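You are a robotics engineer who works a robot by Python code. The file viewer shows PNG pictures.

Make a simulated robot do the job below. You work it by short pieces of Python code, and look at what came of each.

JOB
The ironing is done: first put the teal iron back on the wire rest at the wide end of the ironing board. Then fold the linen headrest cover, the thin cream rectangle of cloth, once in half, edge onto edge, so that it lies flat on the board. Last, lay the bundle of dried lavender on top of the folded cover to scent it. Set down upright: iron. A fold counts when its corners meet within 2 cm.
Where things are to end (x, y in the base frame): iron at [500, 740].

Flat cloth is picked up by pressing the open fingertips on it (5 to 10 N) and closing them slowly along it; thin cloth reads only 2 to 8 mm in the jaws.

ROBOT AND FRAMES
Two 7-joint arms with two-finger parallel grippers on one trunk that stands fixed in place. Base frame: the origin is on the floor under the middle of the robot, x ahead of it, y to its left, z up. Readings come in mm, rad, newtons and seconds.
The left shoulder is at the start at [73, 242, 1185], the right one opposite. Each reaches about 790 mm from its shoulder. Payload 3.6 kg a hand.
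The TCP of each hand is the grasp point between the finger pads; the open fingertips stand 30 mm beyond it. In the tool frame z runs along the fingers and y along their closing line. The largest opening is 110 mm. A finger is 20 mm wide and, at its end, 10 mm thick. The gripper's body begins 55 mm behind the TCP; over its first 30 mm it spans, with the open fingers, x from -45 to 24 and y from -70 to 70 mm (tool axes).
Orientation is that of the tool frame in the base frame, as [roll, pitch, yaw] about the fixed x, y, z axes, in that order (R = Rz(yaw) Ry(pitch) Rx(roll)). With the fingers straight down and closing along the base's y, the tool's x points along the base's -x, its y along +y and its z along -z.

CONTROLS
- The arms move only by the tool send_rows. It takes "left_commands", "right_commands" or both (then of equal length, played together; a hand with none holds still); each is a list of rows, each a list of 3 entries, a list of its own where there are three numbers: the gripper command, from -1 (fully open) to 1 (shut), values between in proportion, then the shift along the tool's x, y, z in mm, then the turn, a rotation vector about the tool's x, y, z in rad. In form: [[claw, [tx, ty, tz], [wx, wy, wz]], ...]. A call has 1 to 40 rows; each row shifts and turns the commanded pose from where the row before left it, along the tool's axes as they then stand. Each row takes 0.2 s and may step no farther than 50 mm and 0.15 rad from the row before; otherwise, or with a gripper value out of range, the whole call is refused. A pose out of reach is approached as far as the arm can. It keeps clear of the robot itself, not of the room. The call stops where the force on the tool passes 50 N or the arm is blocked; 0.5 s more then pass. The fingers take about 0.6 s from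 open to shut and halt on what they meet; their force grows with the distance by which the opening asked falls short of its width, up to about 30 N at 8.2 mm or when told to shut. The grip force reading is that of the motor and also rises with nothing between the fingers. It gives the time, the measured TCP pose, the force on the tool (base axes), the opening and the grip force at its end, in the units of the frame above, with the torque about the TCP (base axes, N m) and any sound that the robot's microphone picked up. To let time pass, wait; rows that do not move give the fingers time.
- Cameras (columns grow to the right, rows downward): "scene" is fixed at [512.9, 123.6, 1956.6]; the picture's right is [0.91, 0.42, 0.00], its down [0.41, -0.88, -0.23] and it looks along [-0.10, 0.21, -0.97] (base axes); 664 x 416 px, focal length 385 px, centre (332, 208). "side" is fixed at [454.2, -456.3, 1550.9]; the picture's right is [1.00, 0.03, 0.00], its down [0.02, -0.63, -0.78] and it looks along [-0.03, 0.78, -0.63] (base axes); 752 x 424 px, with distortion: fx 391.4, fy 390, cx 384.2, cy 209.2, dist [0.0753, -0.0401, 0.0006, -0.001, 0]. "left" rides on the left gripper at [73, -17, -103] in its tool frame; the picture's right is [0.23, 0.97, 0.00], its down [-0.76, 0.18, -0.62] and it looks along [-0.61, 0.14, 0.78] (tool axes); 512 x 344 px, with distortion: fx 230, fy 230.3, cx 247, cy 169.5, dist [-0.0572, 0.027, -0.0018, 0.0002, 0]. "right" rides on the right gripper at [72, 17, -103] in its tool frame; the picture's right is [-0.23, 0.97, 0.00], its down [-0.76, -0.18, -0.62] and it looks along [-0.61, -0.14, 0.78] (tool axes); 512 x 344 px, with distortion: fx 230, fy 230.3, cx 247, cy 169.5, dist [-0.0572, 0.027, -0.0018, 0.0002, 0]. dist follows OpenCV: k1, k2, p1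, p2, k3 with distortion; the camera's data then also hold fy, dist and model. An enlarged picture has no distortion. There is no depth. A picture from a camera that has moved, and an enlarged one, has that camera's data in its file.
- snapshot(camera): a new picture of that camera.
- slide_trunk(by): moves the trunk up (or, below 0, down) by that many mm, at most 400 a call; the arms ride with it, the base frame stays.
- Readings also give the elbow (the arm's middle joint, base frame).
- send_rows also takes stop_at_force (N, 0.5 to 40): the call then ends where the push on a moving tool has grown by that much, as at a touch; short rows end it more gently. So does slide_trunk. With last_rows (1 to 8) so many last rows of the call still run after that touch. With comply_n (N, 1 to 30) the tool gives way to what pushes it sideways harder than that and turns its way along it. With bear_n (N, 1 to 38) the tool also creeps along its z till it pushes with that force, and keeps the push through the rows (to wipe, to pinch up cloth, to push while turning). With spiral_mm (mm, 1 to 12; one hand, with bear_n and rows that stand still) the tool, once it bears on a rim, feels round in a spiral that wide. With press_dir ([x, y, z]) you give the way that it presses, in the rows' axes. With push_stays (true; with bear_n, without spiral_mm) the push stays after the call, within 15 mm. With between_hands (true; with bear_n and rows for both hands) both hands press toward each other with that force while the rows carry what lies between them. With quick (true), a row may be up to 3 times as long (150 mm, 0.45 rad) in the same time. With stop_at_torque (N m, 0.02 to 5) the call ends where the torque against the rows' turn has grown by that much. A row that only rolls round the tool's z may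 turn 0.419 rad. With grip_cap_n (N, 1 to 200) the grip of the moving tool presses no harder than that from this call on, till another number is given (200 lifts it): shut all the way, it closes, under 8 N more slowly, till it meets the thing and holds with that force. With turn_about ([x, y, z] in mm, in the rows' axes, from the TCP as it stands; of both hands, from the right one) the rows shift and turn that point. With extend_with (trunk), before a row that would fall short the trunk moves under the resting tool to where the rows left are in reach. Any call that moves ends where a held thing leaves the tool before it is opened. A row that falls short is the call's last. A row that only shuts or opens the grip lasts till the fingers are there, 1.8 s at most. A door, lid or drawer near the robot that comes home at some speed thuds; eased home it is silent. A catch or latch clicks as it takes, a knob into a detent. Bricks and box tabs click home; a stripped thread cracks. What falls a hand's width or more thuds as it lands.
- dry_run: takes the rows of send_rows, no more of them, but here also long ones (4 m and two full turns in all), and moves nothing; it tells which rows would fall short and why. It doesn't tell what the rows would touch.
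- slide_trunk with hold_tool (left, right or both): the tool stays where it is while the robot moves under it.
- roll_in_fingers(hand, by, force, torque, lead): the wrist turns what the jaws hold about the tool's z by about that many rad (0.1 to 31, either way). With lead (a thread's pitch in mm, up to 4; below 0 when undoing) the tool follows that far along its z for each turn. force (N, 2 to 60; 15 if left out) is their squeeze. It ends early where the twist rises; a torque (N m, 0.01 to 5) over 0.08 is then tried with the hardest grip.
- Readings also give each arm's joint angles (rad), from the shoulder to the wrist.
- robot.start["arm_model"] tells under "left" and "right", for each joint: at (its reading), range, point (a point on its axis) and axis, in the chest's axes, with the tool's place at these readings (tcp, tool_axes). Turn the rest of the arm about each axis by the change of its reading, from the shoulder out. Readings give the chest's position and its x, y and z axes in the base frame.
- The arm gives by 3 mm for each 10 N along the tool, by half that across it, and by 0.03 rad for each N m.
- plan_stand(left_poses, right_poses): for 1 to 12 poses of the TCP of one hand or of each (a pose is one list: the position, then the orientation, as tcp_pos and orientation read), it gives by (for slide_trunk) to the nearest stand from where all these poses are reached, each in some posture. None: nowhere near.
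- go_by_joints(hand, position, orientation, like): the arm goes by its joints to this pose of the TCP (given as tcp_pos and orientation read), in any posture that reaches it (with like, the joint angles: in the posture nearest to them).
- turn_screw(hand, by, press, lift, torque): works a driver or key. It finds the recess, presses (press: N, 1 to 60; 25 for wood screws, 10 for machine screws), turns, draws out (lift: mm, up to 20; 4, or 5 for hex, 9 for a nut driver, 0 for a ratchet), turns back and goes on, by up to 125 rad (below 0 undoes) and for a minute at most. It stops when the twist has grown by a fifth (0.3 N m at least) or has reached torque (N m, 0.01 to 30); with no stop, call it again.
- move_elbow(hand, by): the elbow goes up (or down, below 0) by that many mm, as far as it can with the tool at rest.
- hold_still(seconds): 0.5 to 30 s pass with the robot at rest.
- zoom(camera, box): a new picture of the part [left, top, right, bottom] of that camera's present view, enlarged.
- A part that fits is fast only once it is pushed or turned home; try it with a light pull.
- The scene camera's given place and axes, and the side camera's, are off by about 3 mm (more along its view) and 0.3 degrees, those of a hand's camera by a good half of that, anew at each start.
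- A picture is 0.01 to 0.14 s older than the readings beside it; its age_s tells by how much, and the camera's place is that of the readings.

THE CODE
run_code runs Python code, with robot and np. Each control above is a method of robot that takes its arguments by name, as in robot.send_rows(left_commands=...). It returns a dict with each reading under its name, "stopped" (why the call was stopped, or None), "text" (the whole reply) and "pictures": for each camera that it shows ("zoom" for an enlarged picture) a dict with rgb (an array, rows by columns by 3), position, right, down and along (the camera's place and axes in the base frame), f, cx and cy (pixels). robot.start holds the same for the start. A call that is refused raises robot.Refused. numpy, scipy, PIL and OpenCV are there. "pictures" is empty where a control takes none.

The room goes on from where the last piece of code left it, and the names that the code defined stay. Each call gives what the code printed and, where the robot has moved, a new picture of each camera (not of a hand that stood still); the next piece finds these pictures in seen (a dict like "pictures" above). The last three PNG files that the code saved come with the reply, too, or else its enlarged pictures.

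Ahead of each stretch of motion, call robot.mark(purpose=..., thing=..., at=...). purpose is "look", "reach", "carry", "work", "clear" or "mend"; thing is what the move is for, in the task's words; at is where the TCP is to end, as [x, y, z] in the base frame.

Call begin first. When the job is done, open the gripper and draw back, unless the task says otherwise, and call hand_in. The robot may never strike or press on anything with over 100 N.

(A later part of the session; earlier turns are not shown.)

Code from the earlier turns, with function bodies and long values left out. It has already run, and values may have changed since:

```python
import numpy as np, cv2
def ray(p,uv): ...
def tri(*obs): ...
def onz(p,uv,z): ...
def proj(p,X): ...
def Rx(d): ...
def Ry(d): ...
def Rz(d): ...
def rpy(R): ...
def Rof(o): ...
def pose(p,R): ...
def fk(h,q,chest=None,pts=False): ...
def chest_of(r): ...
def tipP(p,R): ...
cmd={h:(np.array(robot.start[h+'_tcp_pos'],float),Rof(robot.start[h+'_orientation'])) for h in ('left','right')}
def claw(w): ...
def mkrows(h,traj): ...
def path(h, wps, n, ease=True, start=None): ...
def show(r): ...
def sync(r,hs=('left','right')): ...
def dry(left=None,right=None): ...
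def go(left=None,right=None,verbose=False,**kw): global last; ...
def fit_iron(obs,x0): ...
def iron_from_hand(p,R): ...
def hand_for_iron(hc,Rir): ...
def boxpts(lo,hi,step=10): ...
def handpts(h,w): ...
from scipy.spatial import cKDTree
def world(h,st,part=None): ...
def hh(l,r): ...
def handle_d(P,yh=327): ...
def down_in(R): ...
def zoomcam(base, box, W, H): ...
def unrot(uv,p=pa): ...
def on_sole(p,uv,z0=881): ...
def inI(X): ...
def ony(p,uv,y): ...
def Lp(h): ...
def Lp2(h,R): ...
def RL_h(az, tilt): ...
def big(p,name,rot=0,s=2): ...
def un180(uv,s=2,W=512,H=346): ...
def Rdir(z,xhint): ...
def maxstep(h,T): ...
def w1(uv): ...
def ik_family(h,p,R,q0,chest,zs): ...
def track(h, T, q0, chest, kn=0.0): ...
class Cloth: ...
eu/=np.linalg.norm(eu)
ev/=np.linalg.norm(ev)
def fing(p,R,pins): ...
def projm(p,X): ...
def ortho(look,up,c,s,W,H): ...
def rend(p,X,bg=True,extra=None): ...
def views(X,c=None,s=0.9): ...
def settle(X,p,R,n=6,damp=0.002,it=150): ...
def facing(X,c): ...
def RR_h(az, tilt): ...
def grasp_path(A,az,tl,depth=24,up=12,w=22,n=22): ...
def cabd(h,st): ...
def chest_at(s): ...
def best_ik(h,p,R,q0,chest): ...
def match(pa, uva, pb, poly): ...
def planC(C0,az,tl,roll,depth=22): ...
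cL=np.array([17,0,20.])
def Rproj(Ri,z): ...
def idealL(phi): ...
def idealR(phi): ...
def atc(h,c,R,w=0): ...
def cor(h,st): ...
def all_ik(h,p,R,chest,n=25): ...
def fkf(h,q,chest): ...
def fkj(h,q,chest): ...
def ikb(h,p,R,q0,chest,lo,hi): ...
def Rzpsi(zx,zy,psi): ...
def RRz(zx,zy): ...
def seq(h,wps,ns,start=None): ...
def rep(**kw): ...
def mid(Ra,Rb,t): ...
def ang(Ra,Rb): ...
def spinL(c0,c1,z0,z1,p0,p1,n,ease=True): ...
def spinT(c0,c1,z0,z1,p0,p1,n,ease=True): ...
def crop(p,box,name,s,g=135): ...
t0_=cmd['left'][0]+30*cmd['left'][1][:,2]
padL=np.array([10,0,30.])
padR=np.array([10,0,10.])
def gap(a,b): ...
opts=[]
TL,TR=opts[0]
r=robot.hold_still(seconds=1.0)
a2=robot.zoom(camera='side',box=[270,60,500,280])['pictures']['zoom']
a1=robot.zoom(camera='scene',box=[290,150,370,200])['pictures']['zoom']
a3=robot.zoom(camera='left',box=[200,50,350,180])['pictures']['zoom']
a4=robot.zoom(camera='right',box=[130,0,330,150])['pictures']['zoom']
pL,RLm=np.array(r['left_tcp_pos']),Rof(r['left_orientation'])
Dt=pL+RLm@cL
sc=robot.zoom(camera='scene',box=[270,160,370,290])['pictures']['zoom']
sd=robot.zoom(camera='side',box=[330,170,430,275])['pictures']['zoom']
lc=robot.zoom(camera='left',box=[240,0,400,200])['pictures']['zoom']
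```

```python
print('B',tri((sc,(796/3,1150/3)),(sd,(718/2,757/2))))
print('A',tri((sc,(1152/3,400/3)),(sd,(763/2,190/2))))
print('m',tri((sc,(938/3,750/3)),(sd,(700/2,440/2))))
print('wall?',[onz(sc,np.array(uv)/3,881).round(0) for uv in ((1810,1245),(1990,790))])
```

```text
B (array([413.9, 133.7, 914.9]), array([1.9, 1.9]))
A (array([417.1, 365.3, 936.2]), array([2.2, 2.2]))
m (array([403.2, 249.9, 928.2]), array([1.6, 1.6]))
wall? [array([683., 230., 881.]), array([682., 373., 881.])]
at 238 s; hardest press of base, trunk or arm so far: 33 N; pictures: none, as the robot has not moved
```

```python
Rl=cmd['left'][1];Rr=cmd['right'][1];Rlf=Rzpsi(0.55,-0.58,280);Rrf=RRz(0.62,0.08)
def tl(c,R):return (tipP(c,R),R,0)
n=30
WL=[tl((452,336,1163),mid(Rl,Rlf,0.2)),tl((562,336,1098),mid(Rl,Rlf,0.6)),tl((662,336,995),Rlf)]
WR=[atc('right',(447,117,1190),mid(Rr,Rrf,0.2)),atc('right',(556,117,1126),mid(Rr,Rrf,0.65)),atc('right',(652,117,1022),Rrf)]
TL=path('left',WL,n);TR=path('right',WR,n)
t=rep(left=TL,right=TR);print(t,[gap(a,b) for a,b in zip(TL[::2],TR[::2])],maxstep('left',TL),maxstep('right',TR))
qR=np.array(r['right_joint angles']);E=track('right',TR,qR,chest_of(r),0.7);print([E[i][0].round(0).tolist() for i in (0,10,20,29)],min(cabd('right',a) for a in TR))
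if 'every row' in t:
    robot.mark(purpose='work',thing='linen headrest cover',at=[float(x) for x in TR[-1][0]])
    r=go(left=TL,right=TR)
    sc=robot.zoom(camera='scene',box=[280,190,450,340])['pictures']['zoom']
    sd=robot.zoom(camera='side',box=[350,150,550,300])['pictures']['zoom']
    big(sc,'a.png');big(sd,'b.png')
```

```text
every row is in reach [197, 196, 193, 191, 191, 191, 191, 191, 191, 191, 191, 191, 191, 191, 191] (np.float64(16.1), np.float64(0.01)) (np.float64(15.1), np.float64(0.02))
[[285.0, -169.0, 1336.0], [334.0, -172.0, 1294.0], [374.0, -154.0, 1229.0], [389.0, -142.0, 1183.0]] 97.7829435387374
stopped: None t 244.6
left [646.4, 352.1, 1012.7] [-2.505, -0.731, -1.651] F [-0.8, -3.4, -0.6] T [-0.11, 0.0, -0.04] open 2.0 grip 30.2 elbow [281.0, 495.4, 1005.5] q [1.264, 0.981, -0.55, 1.45, 2.091, -1.482, 2.424]
right [643.3, 130.8, 1033.1] [2.475, -0.084, 1.604] F [0.2, 2.9, -1.3] T [0.02, 0.02, -0.01] open 1.9 grip 29.7 elbow [378.4, -134.6, 1203.2] q [2.265, -0.262, -1.939, 0.983, -1.923, 1.312, -0.637]
chest [89.3, -0.4, 1089.1] [[0.9686, 0.0, -0.2486], [0.0, 1.0, -0.0002], [0.2486, 0.0002, 0.9686]] [-204.0, 559.0]
at 245 s; hardest press of base, trunk or arm so far: 33 N; pictures: scene, right, left, side, a.png, b.png
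```

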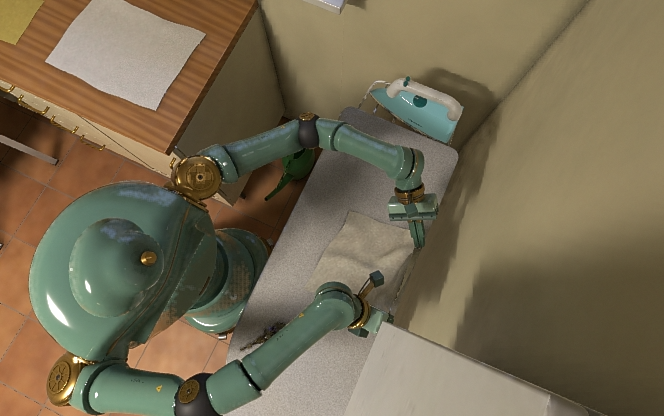

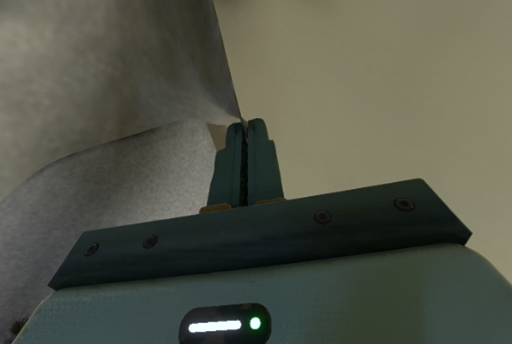

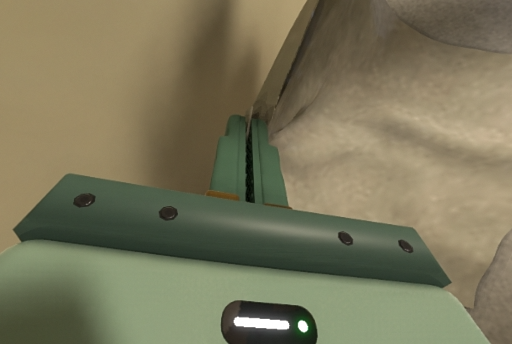

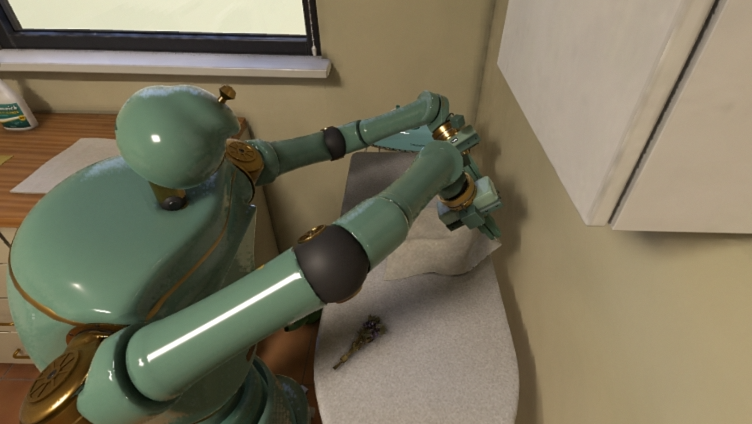

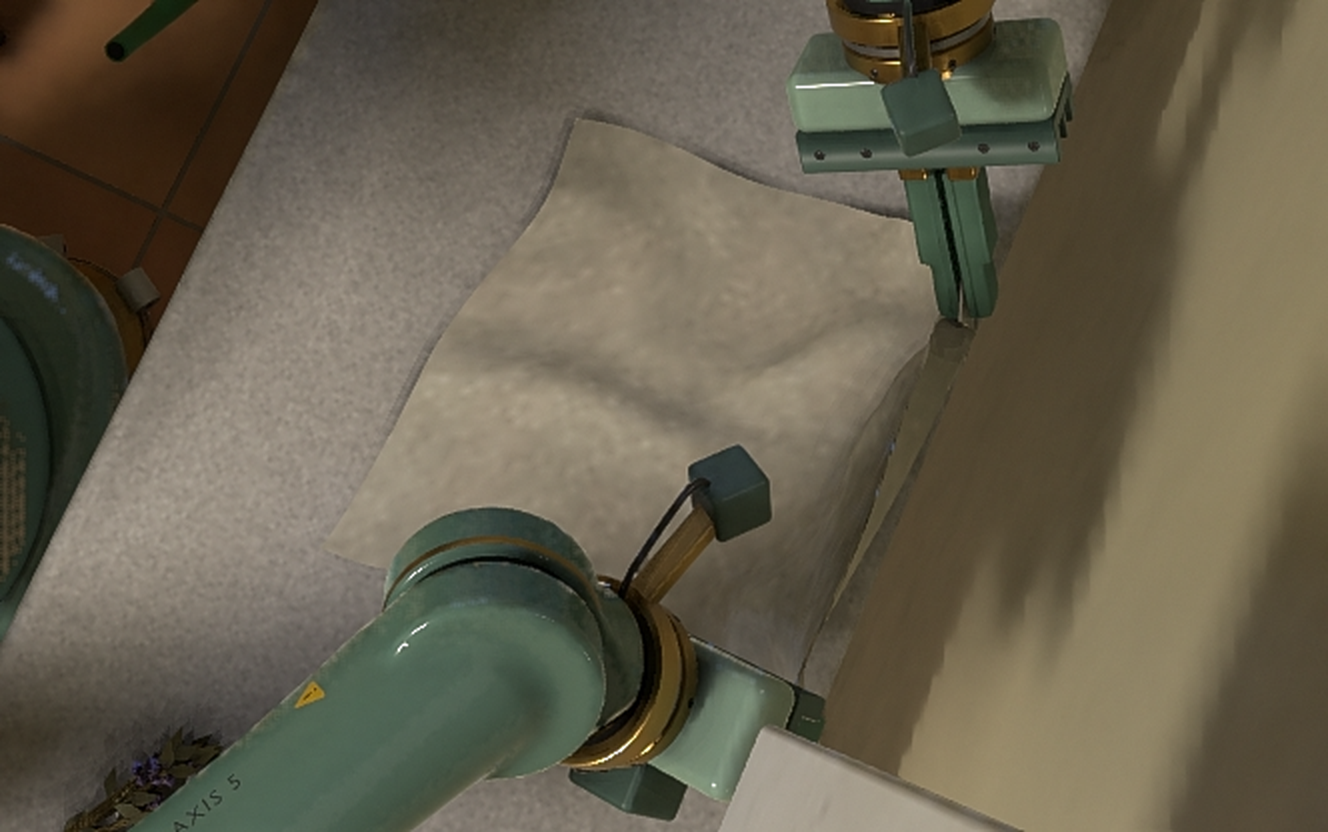

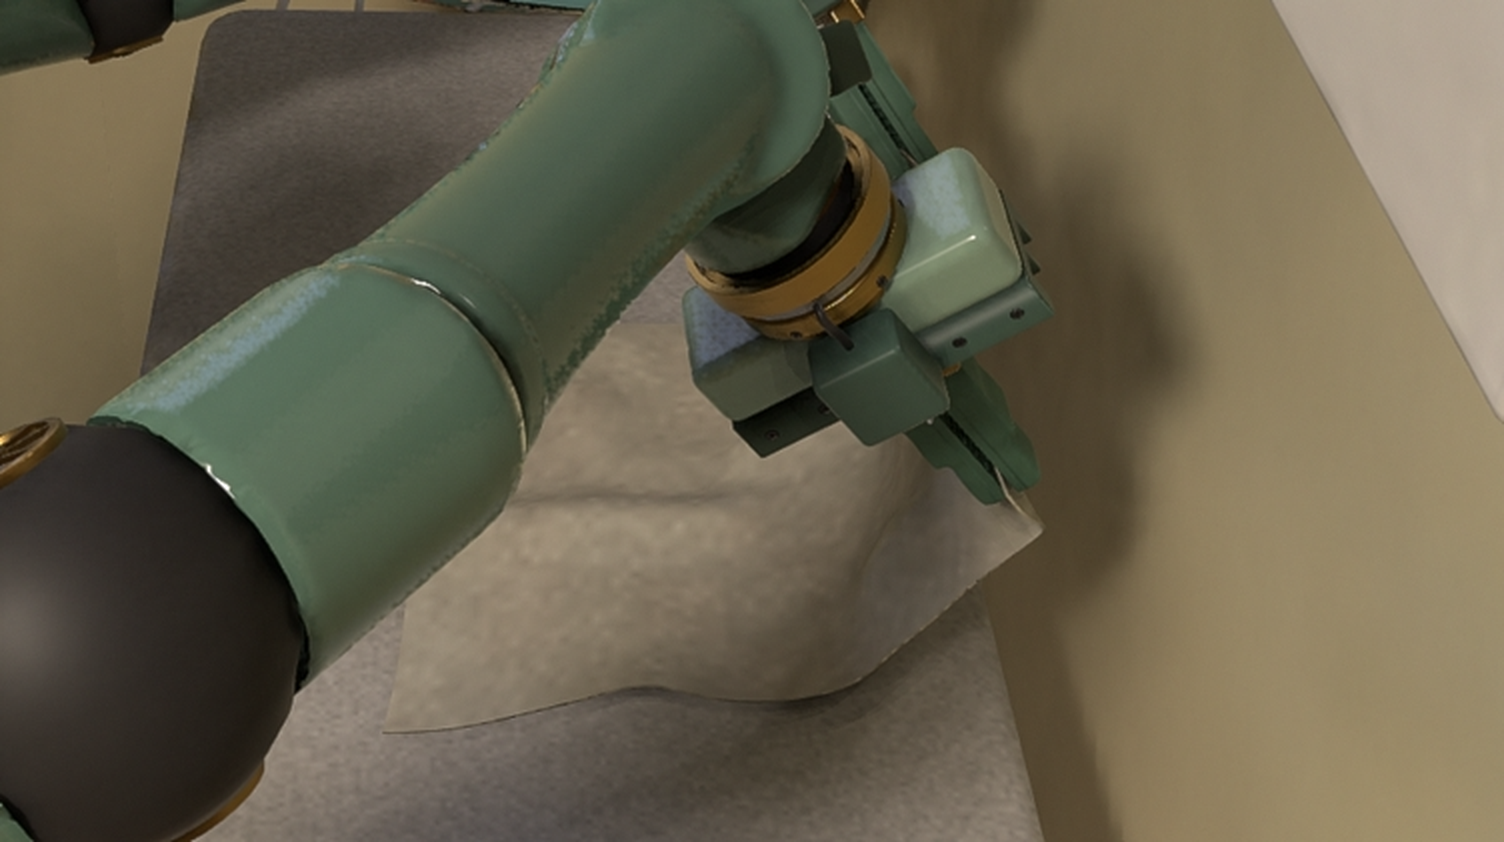

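```python
Bq=tri((sc,(327/2,547/2)),(sd,(385/2,732/2)));print('B',Bq,onz(sc,(327/2,547/2),883),onz(sd,(385/2,732/2),883))
print('A',[onz(sc,(578/2,118/2),z) for z in (883,890)])
print('free edge',[onz(sc,np.array(uv)/2,884).round(0).tolist() for uv in ((578,118),(540,215),(470,295),(430,355),(385,440),(327,547))])
print('left edge',[onz(sc,np.array(uv)/2,884).round(0).tolist() for uv in ((578,118),(640,133),(700,158),(760,182),(840,203),(910,220))])
print('right edge',[onz(sd,np.array(uv)/2,884).round(0).tolist() for uv in ((385,732),(480,722),(560,702),(640,687),(720,697),(790,700))])
sr=robot.zoom(camera='side',box=[455,205,535,265])['pictures']['zoom'];big(sr,'a.png')
pR,RRm=np.array(r['right_tcp_pos']),Rof(r['right_orientation'])
for P in ((-13,0,13),(-10,0,10),(-10,0,30),(-13,0,43)):print(P,proj(sr,pR+RRm@np.array(P))*2)
print(r['right_ft_force'],r['left_ft_force'])
big(seen['left'],'b.png');big(seen['right'],'c.png')
```

```text
B (array([432.7, 118.4, 880.5]), array([1., 1.])) [431.8 118.5 883. ] [433.8 116.2 883. ]
A [array([456., 368., 883.]), array([456.4, 366.4, 890. ])]
free edge [[456.0, 368.0, 884.0], [459.0, 313.0, 884.0], [444.0, 261.0, 884.0], [438.0, 225.0, 884.0], [436.0, 178.0, 884.0], [432.0, 118.0, 884.0]]
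left edge [[456.0, 368.0, 884.0], [488.0, 374.0, 884.0], [522.0, 375.0, 884.0], [554.0, 376.0, 884.0], [596.0, 383.0, 884.0], [632.0, 389.0, 884.0]]
right edge [[434.0, 115.0, 884.0], [471.0, 122.0, 884.0], [503.0, 133.0, 884.0], [535.0, 142.0, 884.0], [567.0, 138.0, 884.0], [595.0, 137.0, 884.0]]
(-13, 0, 13) [745.1 431.6]
(-10, 0, 10) [731.  404.5]
(-10, 0, 30) [796.3 478.9]
(-13, 0, 43) [842.2 541.9]
[0.2, 2.9, -1.3] [-0.8, -3.4, -0.6]
at 245 s; hardest press of base, trunk or arm so far: 33 N; pictures: a.png, b.png, c.png
```

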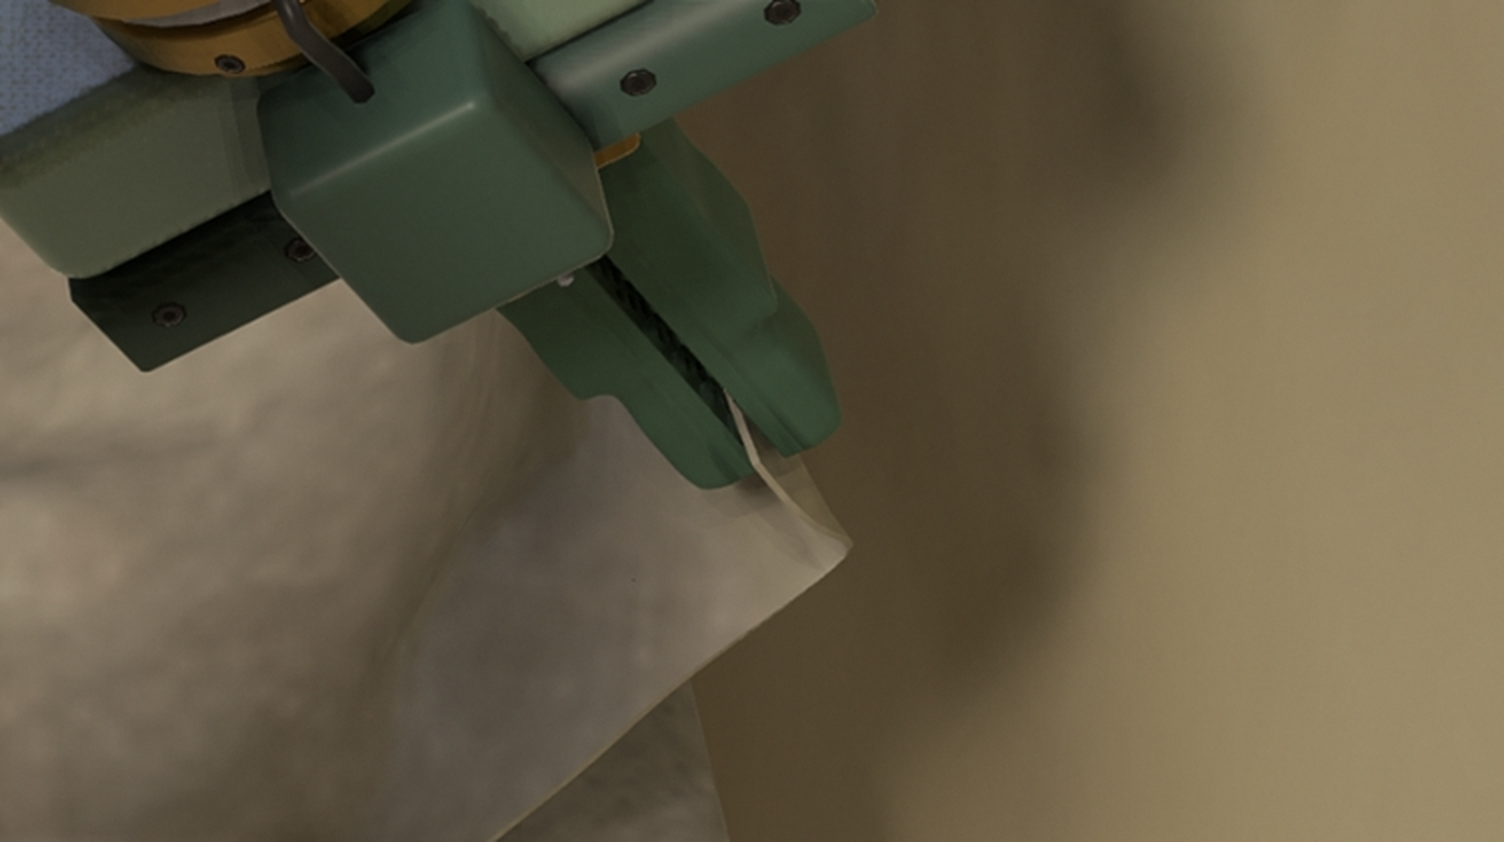

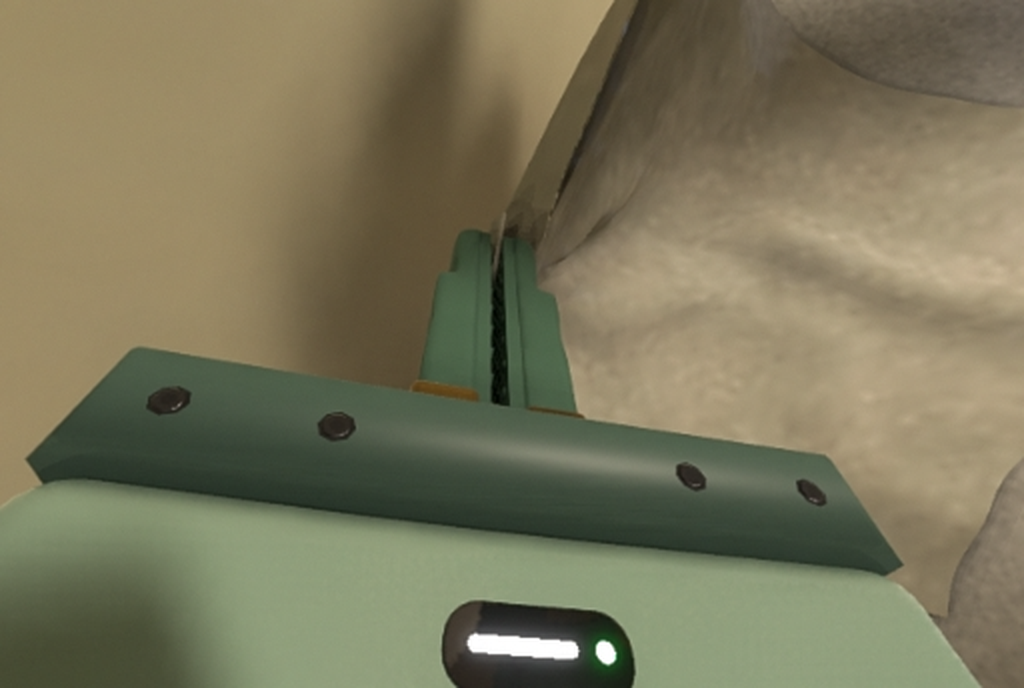

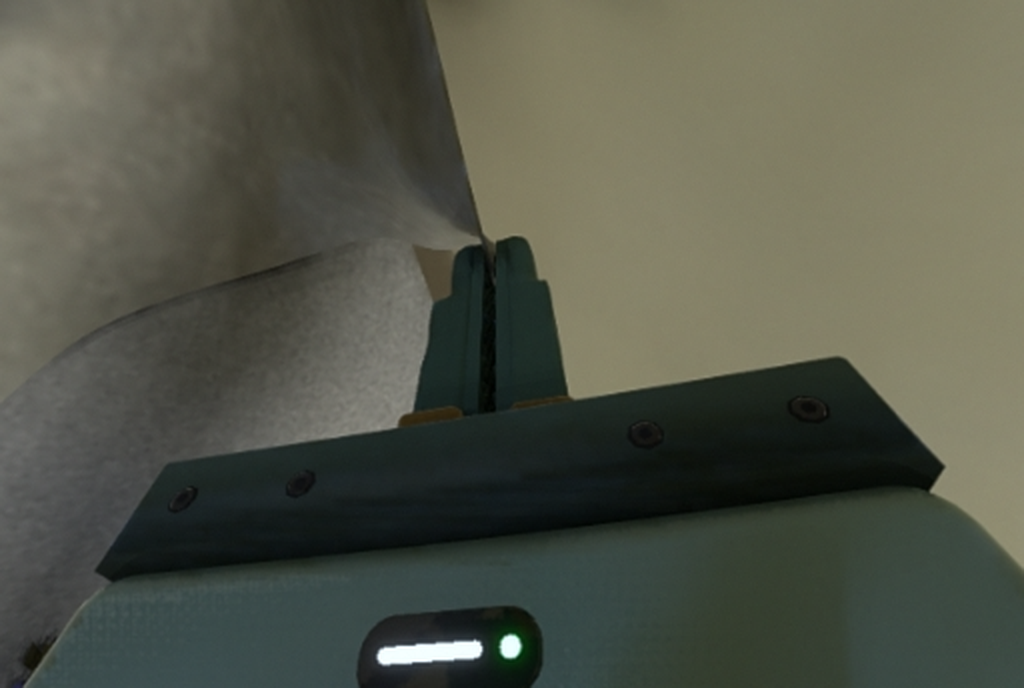

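```python
A_b=np.array([456,367.5,884.]);B_b=np.array([433,118,884.])
eBA=(A_b-B_b)/np.linalg.norm(A_b-B_b);eLong=np.array([np.cos(np.radians(7)),np.sin(np.radians(7)),0])
cL=np.array([18,0,20.]);cR=np.array([-18,0,16.])
N1=cL+28*ev;NR=np.array([-16,0,44.]);N2=np.array([10,0,14.])
def atp(c,R,pt,w=0):return (np.array(c,float)-R@pt,R,w)
def fold_plan(beta,yawL,tR,yawR,hov=26,n=28):
    RLf=Rz(yawL)@Rx(beta)@idealL(90)
    if RLf[2,2]>0:RLf=Rz(yawL)@Rx(-beta)@idealL(90)
    RRf=Rz(yawR)@RRz(np.sin(np.radians(tR)),0)
    fL=A_b-28*eBA+[0,0,3];fR=B_b+28*eLong+[0,0,3]
    Rl,Rr=cmd['left'][1],cmd['right'][1]
    sL=cmd['left'][0]+Rl@N1;sR=cmd['right'][0]+Rr@NR
    WL=[atp((600,sL[1]+2,982),mid(Rl,RLf,0.33),N1),atp((525,fL[1]-6,965),mid(Rl,RLf,0.7),N1),atp(fL+[12,-2,hov],RLf,N1)]
    WR=[atp((600,120,990),mid(Rr,RRf,0.33),NR),atp((522,121,968),mid(Rr,RRf,0.7),NR),atp(fR+[12,0,hov],RRf,NR)]
    TL=path('left',WL,n);TR=path('right',WR,n)
    FL=path('left',[atp(fL,RLf,N1)],5,start=TL[-1]);FR=path('right',[atp(fR,RRf,NR)],5,start=TR[-1])
    return TL,TR,FL,FR,sL,sR
for beta,yawL,tR,yawR in ((50,2,45,-2),(50,2,40,-2),(58,10,40,-2),(58,20,35,-2)):
    TL,TR,FL,FR,sL,sR=fold_plan(beta,yawL,tR,yawR)
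    print(beta,yawL,tR,TL[-1][1][:,2],rep(left=TL+FL,right=TR+FR))
    print('  ',[gap(a,b) for a,b in zip((TL+FL)[::3],(TR+FR)[::3])],gap(FL[-1],FR[-1]),maxstep('left',TL),'lowest',world('left',FL[-1])[:,2].min().round(),world('right',FR[-1])[:,2].min().round(),world('left',FL[-1],0)[:,2].min().round(),world('right',FR[-1],0)[:,2].min().round(),'hh',round(min(hh(a,b) for a,b in zip(TL[::3],TR[::3]))))
print(sL,sR)
qL=np.array(r['left_joint angles']);qR=np.array(r['right_joint angles'])
TL,TR,FL,FR,sL,sR=fold_plan(50,2,45,-2)
for h,T,q in (('left',TL+FL,qL),('right',TR+FR,qR)):
    E=track(h,T,q,chest_of(r),0.7);print(h,[E[i][0].round(0).tolist() for i in (0,10,20,32)],E[-1][1])
```

```text
50 2 45 [-0.4 -0.6 -0.7] left hand would fall short: row 16, 17, 18, 19, 20, 21, 22, 23, 24, 25, 26, 28 (row 16: joint 5 at its end (1 is at the shoulder); short by 3.0 mm and 0.035 rad; another posture of the arm reaches the last pose; with extend_with the robot looks for a place fro
   [191, 191, 191, 192, 194, 198, 201, 202, 201, 201, 202] 203 (np.float64(8.4), np.float64(0.085)) lowest 886.0 890.0 895.0 908.0 hh 116
50 2 40 [-0.4 -0.6 -0.7] left hand would fall short: row 16, 17, 18, 19, 20, 21, 22, 23, 24, 25, 26, 28 (row 16: joint 5 at its end (1 is at the shoulder); short by 3.0 mm and 0.035 rad; another posture of the arm reaches the last pose; with extend_with the robot looks for a place fro
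   [191, 191, 191, 192, 194, 198, 201, 201, 201, 201, 202] 203 (np.float64(8.4), np.float64(0.085)) lowest 886.0 891.0 895.0 918.0 hh 116
58 10 40 [-0.3 -0.5 -0.8] left hand would fall short: row 18, 19, 20, 21, 22, 23, 24, 28 (row 18: joint 5 at its end (1 is at the shoulder); short by 7.0 mm and 0.087 rad; another posture of the arm reaches the last pose; with extend_with the robot looks for a place from which the rows
   [191, 190, 190, 191, 193, 197, 199, 200, 200, 199, 200] 201 (np.float64(8.5), np.float64(0.079)) lowest 888.0 891.0 909.0 918.0 hh 116
58 20 35 [-0.2 -0.6 -0.8] left hand would fall short: row 21, 22, 23 (row 21: joint 5 at its end (1 is at the shoulder); short by 7.0 mm and 0.07 rad; another posture of the arm reaches the last pose; with extend_with the robot looks for a place from which the rows are in reach)
   [191, 190, 190, 190, 193, 197, 199, 199, 199, 199, 200] 201 (np.float64(8.3), np.float64(0.072)) lowest 888.0 893.0 909.0 928.0 hh 115
[670.1 322.4 989.9] [671.3 116.5 997.6]
left [[278.0, 493.0, 1007.0], [277.0, 493.0, 1006.0], [264.0, 504.0, 1015.0], [247.0, 516.0, 1028.0]] [ 1.3  1.2 -1.   1.5  2.9 -2.2  1.1]
right [[379.0, -136.0, 1202.0], [375.0, -150.0, 1222.0], [364.0, -128.0, 1226.0], [367.0, -101.0, 1191.0]] [ 2.2 -0.4 -1.9  1.7 -2.5  1.8  0.1]
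at 245 s; hardest press of base, trunk or arm so far: 33 N; pictures: scene, side
```

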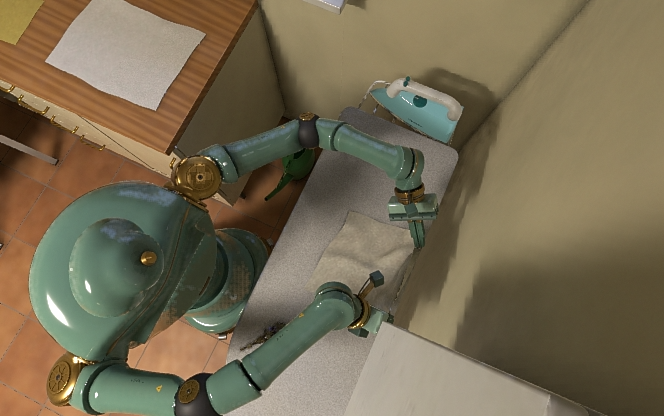

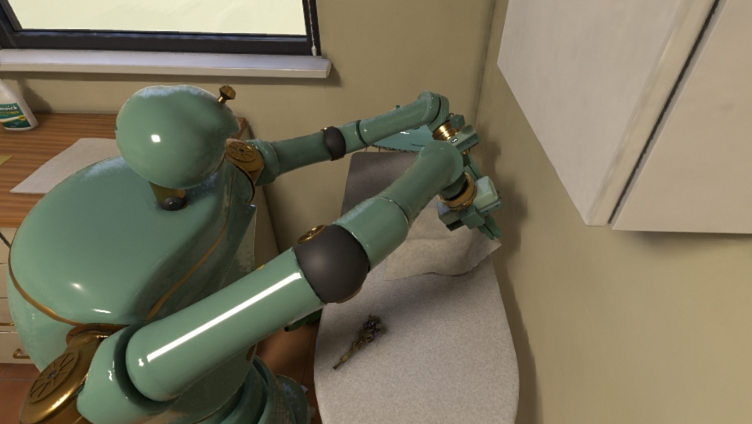

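```python
def fold_plan2(zf,psi,z2,z1,tR=42,yawR=-2,hov=26,n=28):
    RLf=Rzpsi(*zf,psi)
    RRf=Rz(yawR)@RRz(np.sin(np.radians(tR)),0)
    fL=A_b-28*eBA+[0,0,3];fR=B_b+28*eLong+[0,0,3]
    Rr=cmd['right'][1]
    WL=[atp((600,324,982),Rzpsi(*z1,280+(psi-280)*0.35),N1),atp((530,332,965),Rzpsi(*z2,280+(psi-280)*0.72),N1),atp(fL+[12,-2,hov],RLf,N1)]
    WR=[atp((598,120,990),mid(Rr,RRf,0.33),NR),atp((522,121,968),mid(Rr,RRf,0.7),NR),atp(fR+[12,0,hov],RRf,NR)]
    TL=path('left',WL,n);TR=path('right',WR,n)
    FL=path('left',[atp(fL,RLf,N1)],5,start=TL[-1]);FR=path('right',[atp(fR,RRf,NR)],5,start=TR[-1])
    return TL,TR,FL,FR
good=[]
for zf,psi,z2,z1 in (((-0.25,-0.55),180,(0.15,-0.55),(0.42,-0.57)),((-0.15,-0.55),182,(0.2,-0.55),(0.42,-0.57)),((-0.15,-0.5),182,(0.22,-0.5),(0.42,-0.55)),((-0.05,-0.55),184,(0.25,-0.55),(0.45,-0.57)),((0.05,-0.55),186,(0.28,-0.55),(0.45,-0.57))):
    TL,TR,FL,FR=fold_plan2(zf,psi,z2,z1);t=rep(left=TL+FL,right=TR+FR);R_=TL[-1][1]
    print(zf,psi,'eu',(R_@eu).round(2).tolist(),'ev',(R_@ev).round(2).tolist(),t[:110])
    print('  ',[gap(a,b) for a,b in zip((TL+FL)[::3],(TR+FR)[::3])],gap(FL[-1],FR[-1]),maxstep('left',TL),'lowest',world('left',FL[-1])[:,2].min().round(),world('left',FL[-1],0)[:,2].min().round())
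    if 'every' in t:good.append((zf,psi,z2,z1))
```

```text
(-0.25, -0.55) 180 eu [0.98, 0.16, 0.11] ev [0.18, -0.53, -0.83] every row is in reach
   [190, 189, 188, 187, 189, 192, 195, 196, 198, 199, 200] 201 (np.float64(8.7), np.float64(0.086)) lowest 890.0 916.0
(-0.15, -0.55) 182 eu [0.96, 0.22, 0.19] ev [0.28, -0.51, -0.82] every row is in reach
   [190, 189, 188, 187, 189, 192, 195, 196, 198, 199, 200] 201 (np.float64(8.8), np.float64(0.083)) lowest 891.0 923.0
(-0.15, -0.5) 182 eu [0.96, 0.2, 0.21] ev [0.28, -0.46, -0.84] every row is in reach
   [191, 189, 188, 187, 188, 191, 194, 195, 197, 198, 199] 200 (np.float64(8.7), np.float64(0.085)) lowest 892.0 929.0
(-0.05, -0.55) 184 eu [0.92, 0.27, 0.27] ev [0.37, -0.48, -0.79] every row is in reach
   [191, 189, 188, 187, 189, 192, 194, 196, 197, 198, 200] 200 (np.float64(9.0), np.float64(0.081)) lowest 893.0 928.0
(0.05, -0.55) 186 eu [0.88, 0.32, 0.34] ev [0.46, -0.46, -0.76] every row is in reach
   [191, 189, 188, 187, 189, 192, 194, 196, 197, 198, 199] 200 (np.float64(9.1), np.float64(0.08)) lowest 894.0 932.0
at 245 s; hardest press of base, trunk or arm so far: 33 N; pictures: scene, side
```

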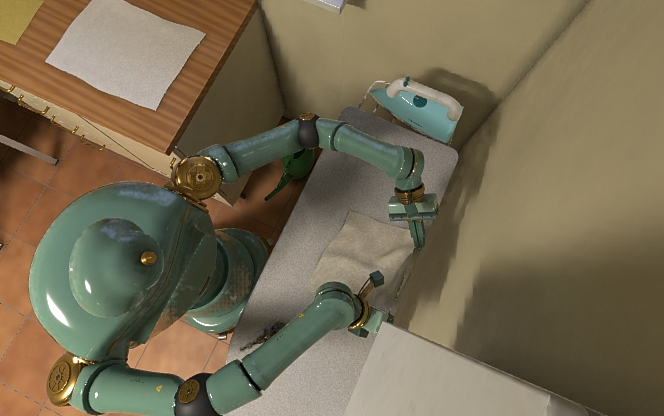

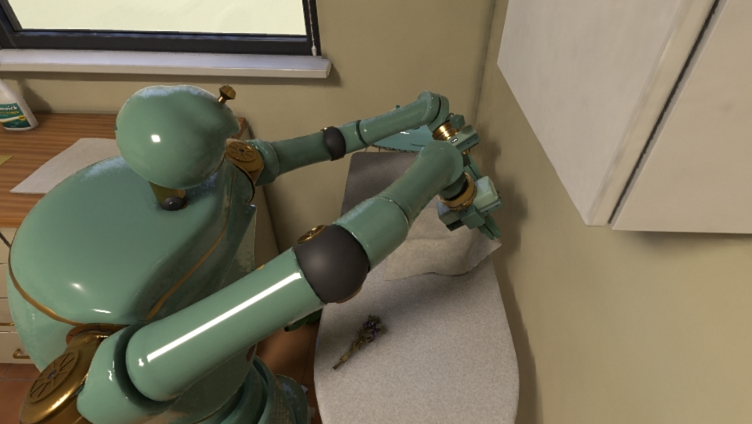

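```python
TL,TR,FL,FR=fold_plan2(*good[0])
robot.mark(purpose='work',thing='linen headrest cover',at=[float(x) for x in FR[-1][0]])
r=go(left=TL,right=TR)
sc=robot.zoom(camera='scene',box=[280,190,450,340])['pictures']['zoom']
sd=robot.zoom(camera='side',box=[340,170,510,300])['pictures']['zoom']
big(sc,'a.png');big(sd,'b.png')
```

```text
stopped: None t 250.7
left [486.8, 363.5, 951.8] [-2.542, -0.235, 3.122] F [-0.6, 0.4, 0.2] T [-0.03, 0.04, 0.01] open 1.6 grip 30.0 elbow [247.9, 522.3, 1045.7] q [1.445, 1.178, -0.993, 1.52, 2.862, -2.229, 1.276]
right [443.7, 140.1, 943.8] [2.408, 0.0, 1.537] F [0.1, 0.1, 0.1] T [0.0, 0.0, 0.04] open 1.9 grip 29.7 elbow [342.4, -99.9, 1241.3] q [2.442, -0.382, -1.958, 1.71, -2.155, 1.504, 0.154]
chest [89.1, -0.4, 1089.4] [[0.9687, -0.0001, -0.2482], [0.0, 1.0, -0.0002], [0.2482, 0.0002, 0.9687]] [-204.0, 559.0]
at 251 s; hardest press of base, trunk or arm so far: 33 N; pictures: scene, right, left, side, a.png, b.png
```

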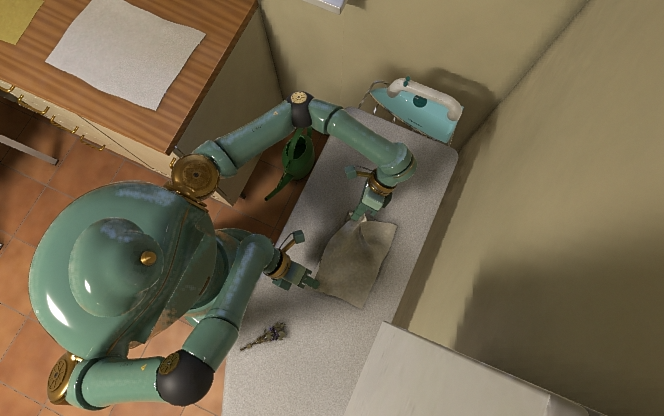

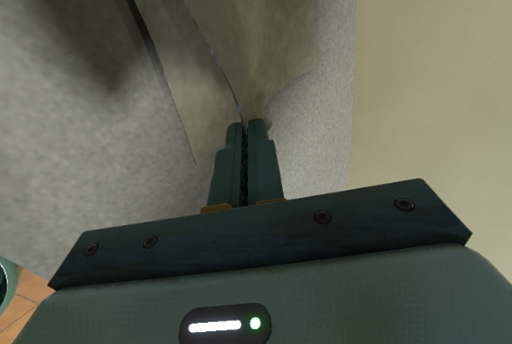

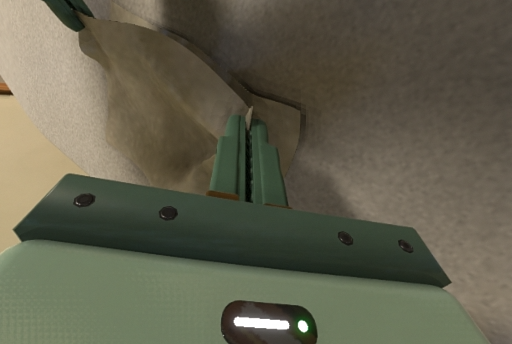

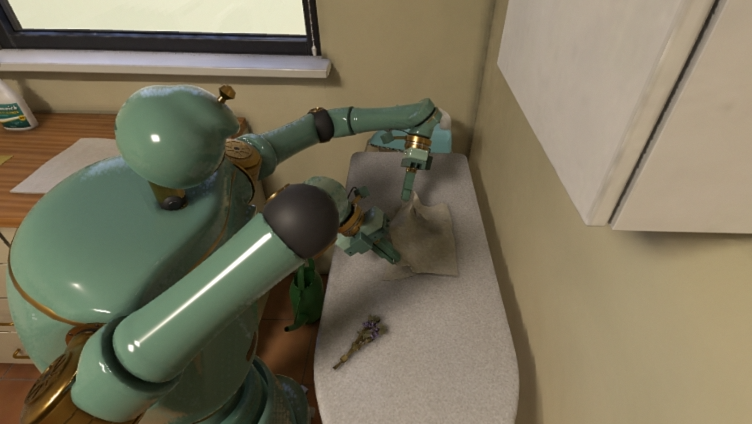

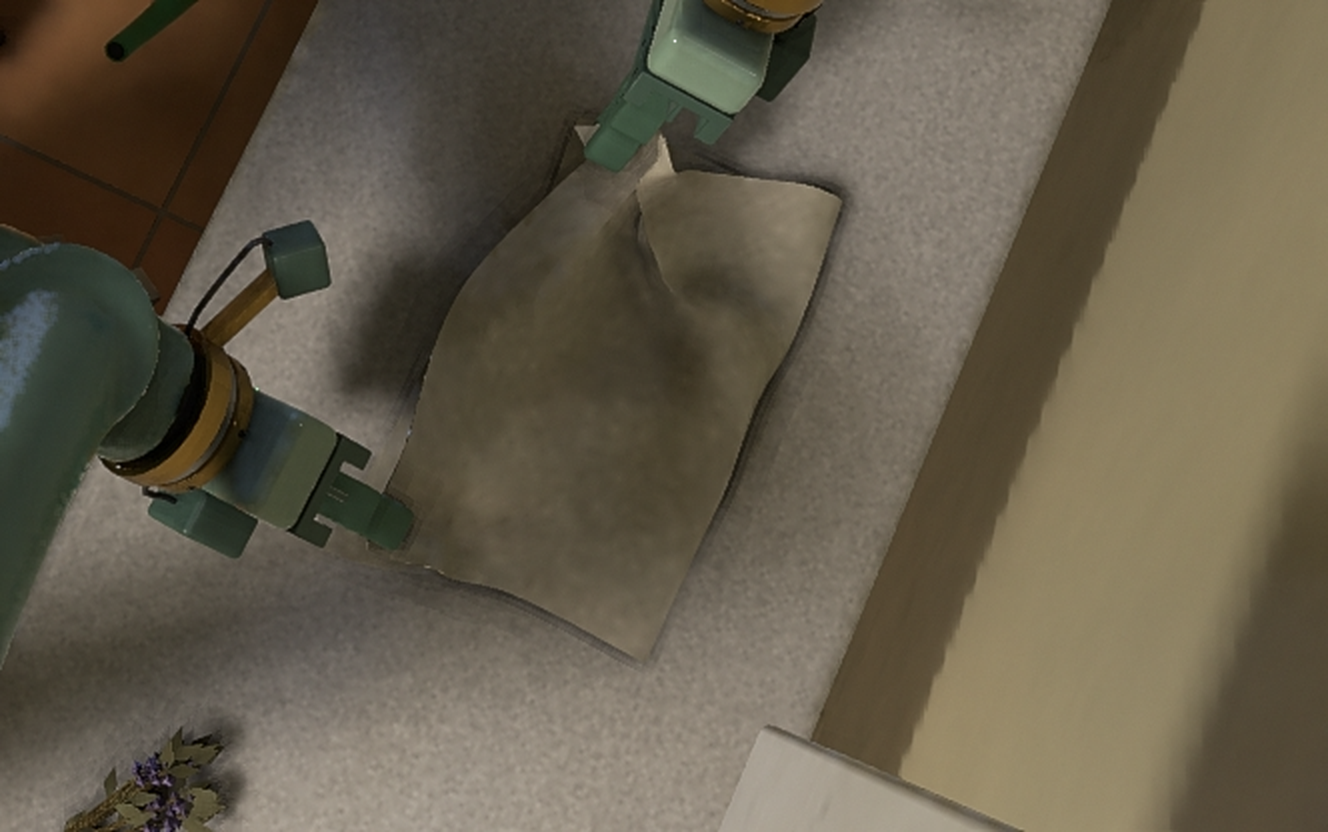

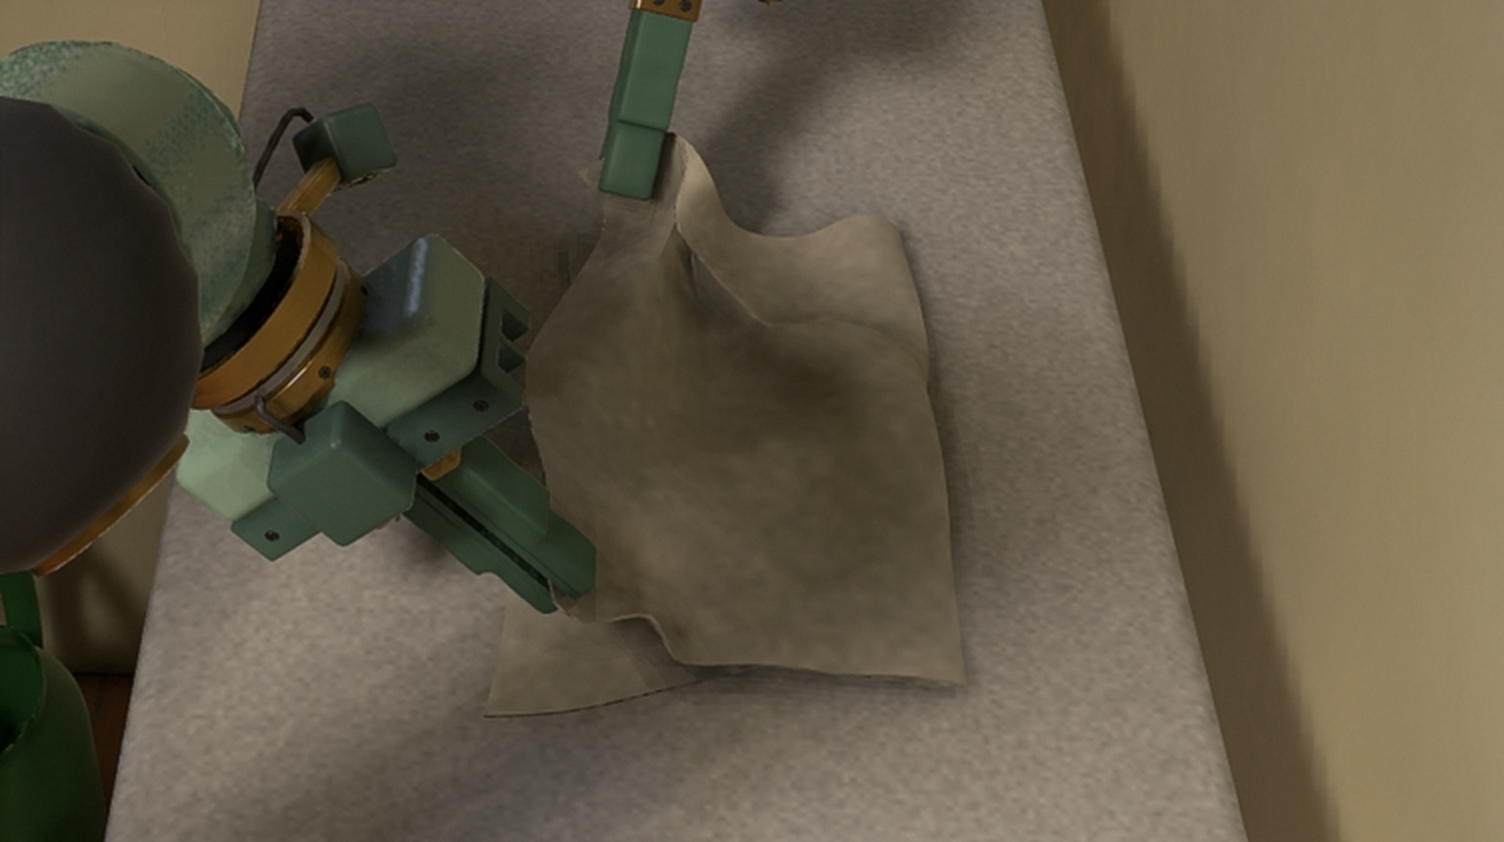

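```python
def T2(a,b):
    X,e=tri((sc,np.array(a)/2),(sd,np.array(b)/2));return X.round(1),e.round(1)
print('crease R',T2((642,660),(966,684)));print('crease L',T2((843,197),(897,224)))
print('B',onz(sd,(485/2,716/2),882));print('A',onz(sc,(578/2,118/2),885))
def match2(pa,uva,pb,poly,zs=(878,990)):
    P=np.array([onz(pa,uva,z) for z in np.arange(*zs,0.5)])
    poly=np.array(poly,float);pp=np.vstack([np.linspace(poly[i],poly[i+1],40) for i in range(len(poly)-1)])
    dist=cKDTree(pp).query(np.array([proj(pb,x) for x in P]))[0];i=dist.argmin();return P[i].round(0),dist[i].round(1)
s1=robot.zoom(camera='scene',box=[330,195,410,245])['pictures']['zoom']
s2=robot.zoom(camera='side',box=[385,185,465,235])['pictures']['zoom']
l1=robot.zoom(camera='left',box=[60,0,340,210])['pictures']['zoom']
big(s1,'a.png');big(s2,'b.png');big(l1,'c.png',0,3)
```

```text
crease R (array([596.2, 133.4, 886. ]), array([2.1, 2.1]))
crease L (array([596.4, 385. , 888.8]), array([0.7, 0.7]))
B [433.1 116.7 882. ]
A [456.1 367.5 885. ]
at 251 s; hardest press of base, trunk or arm so far: 33 N; pictures: a.png, b.png, c.png
```

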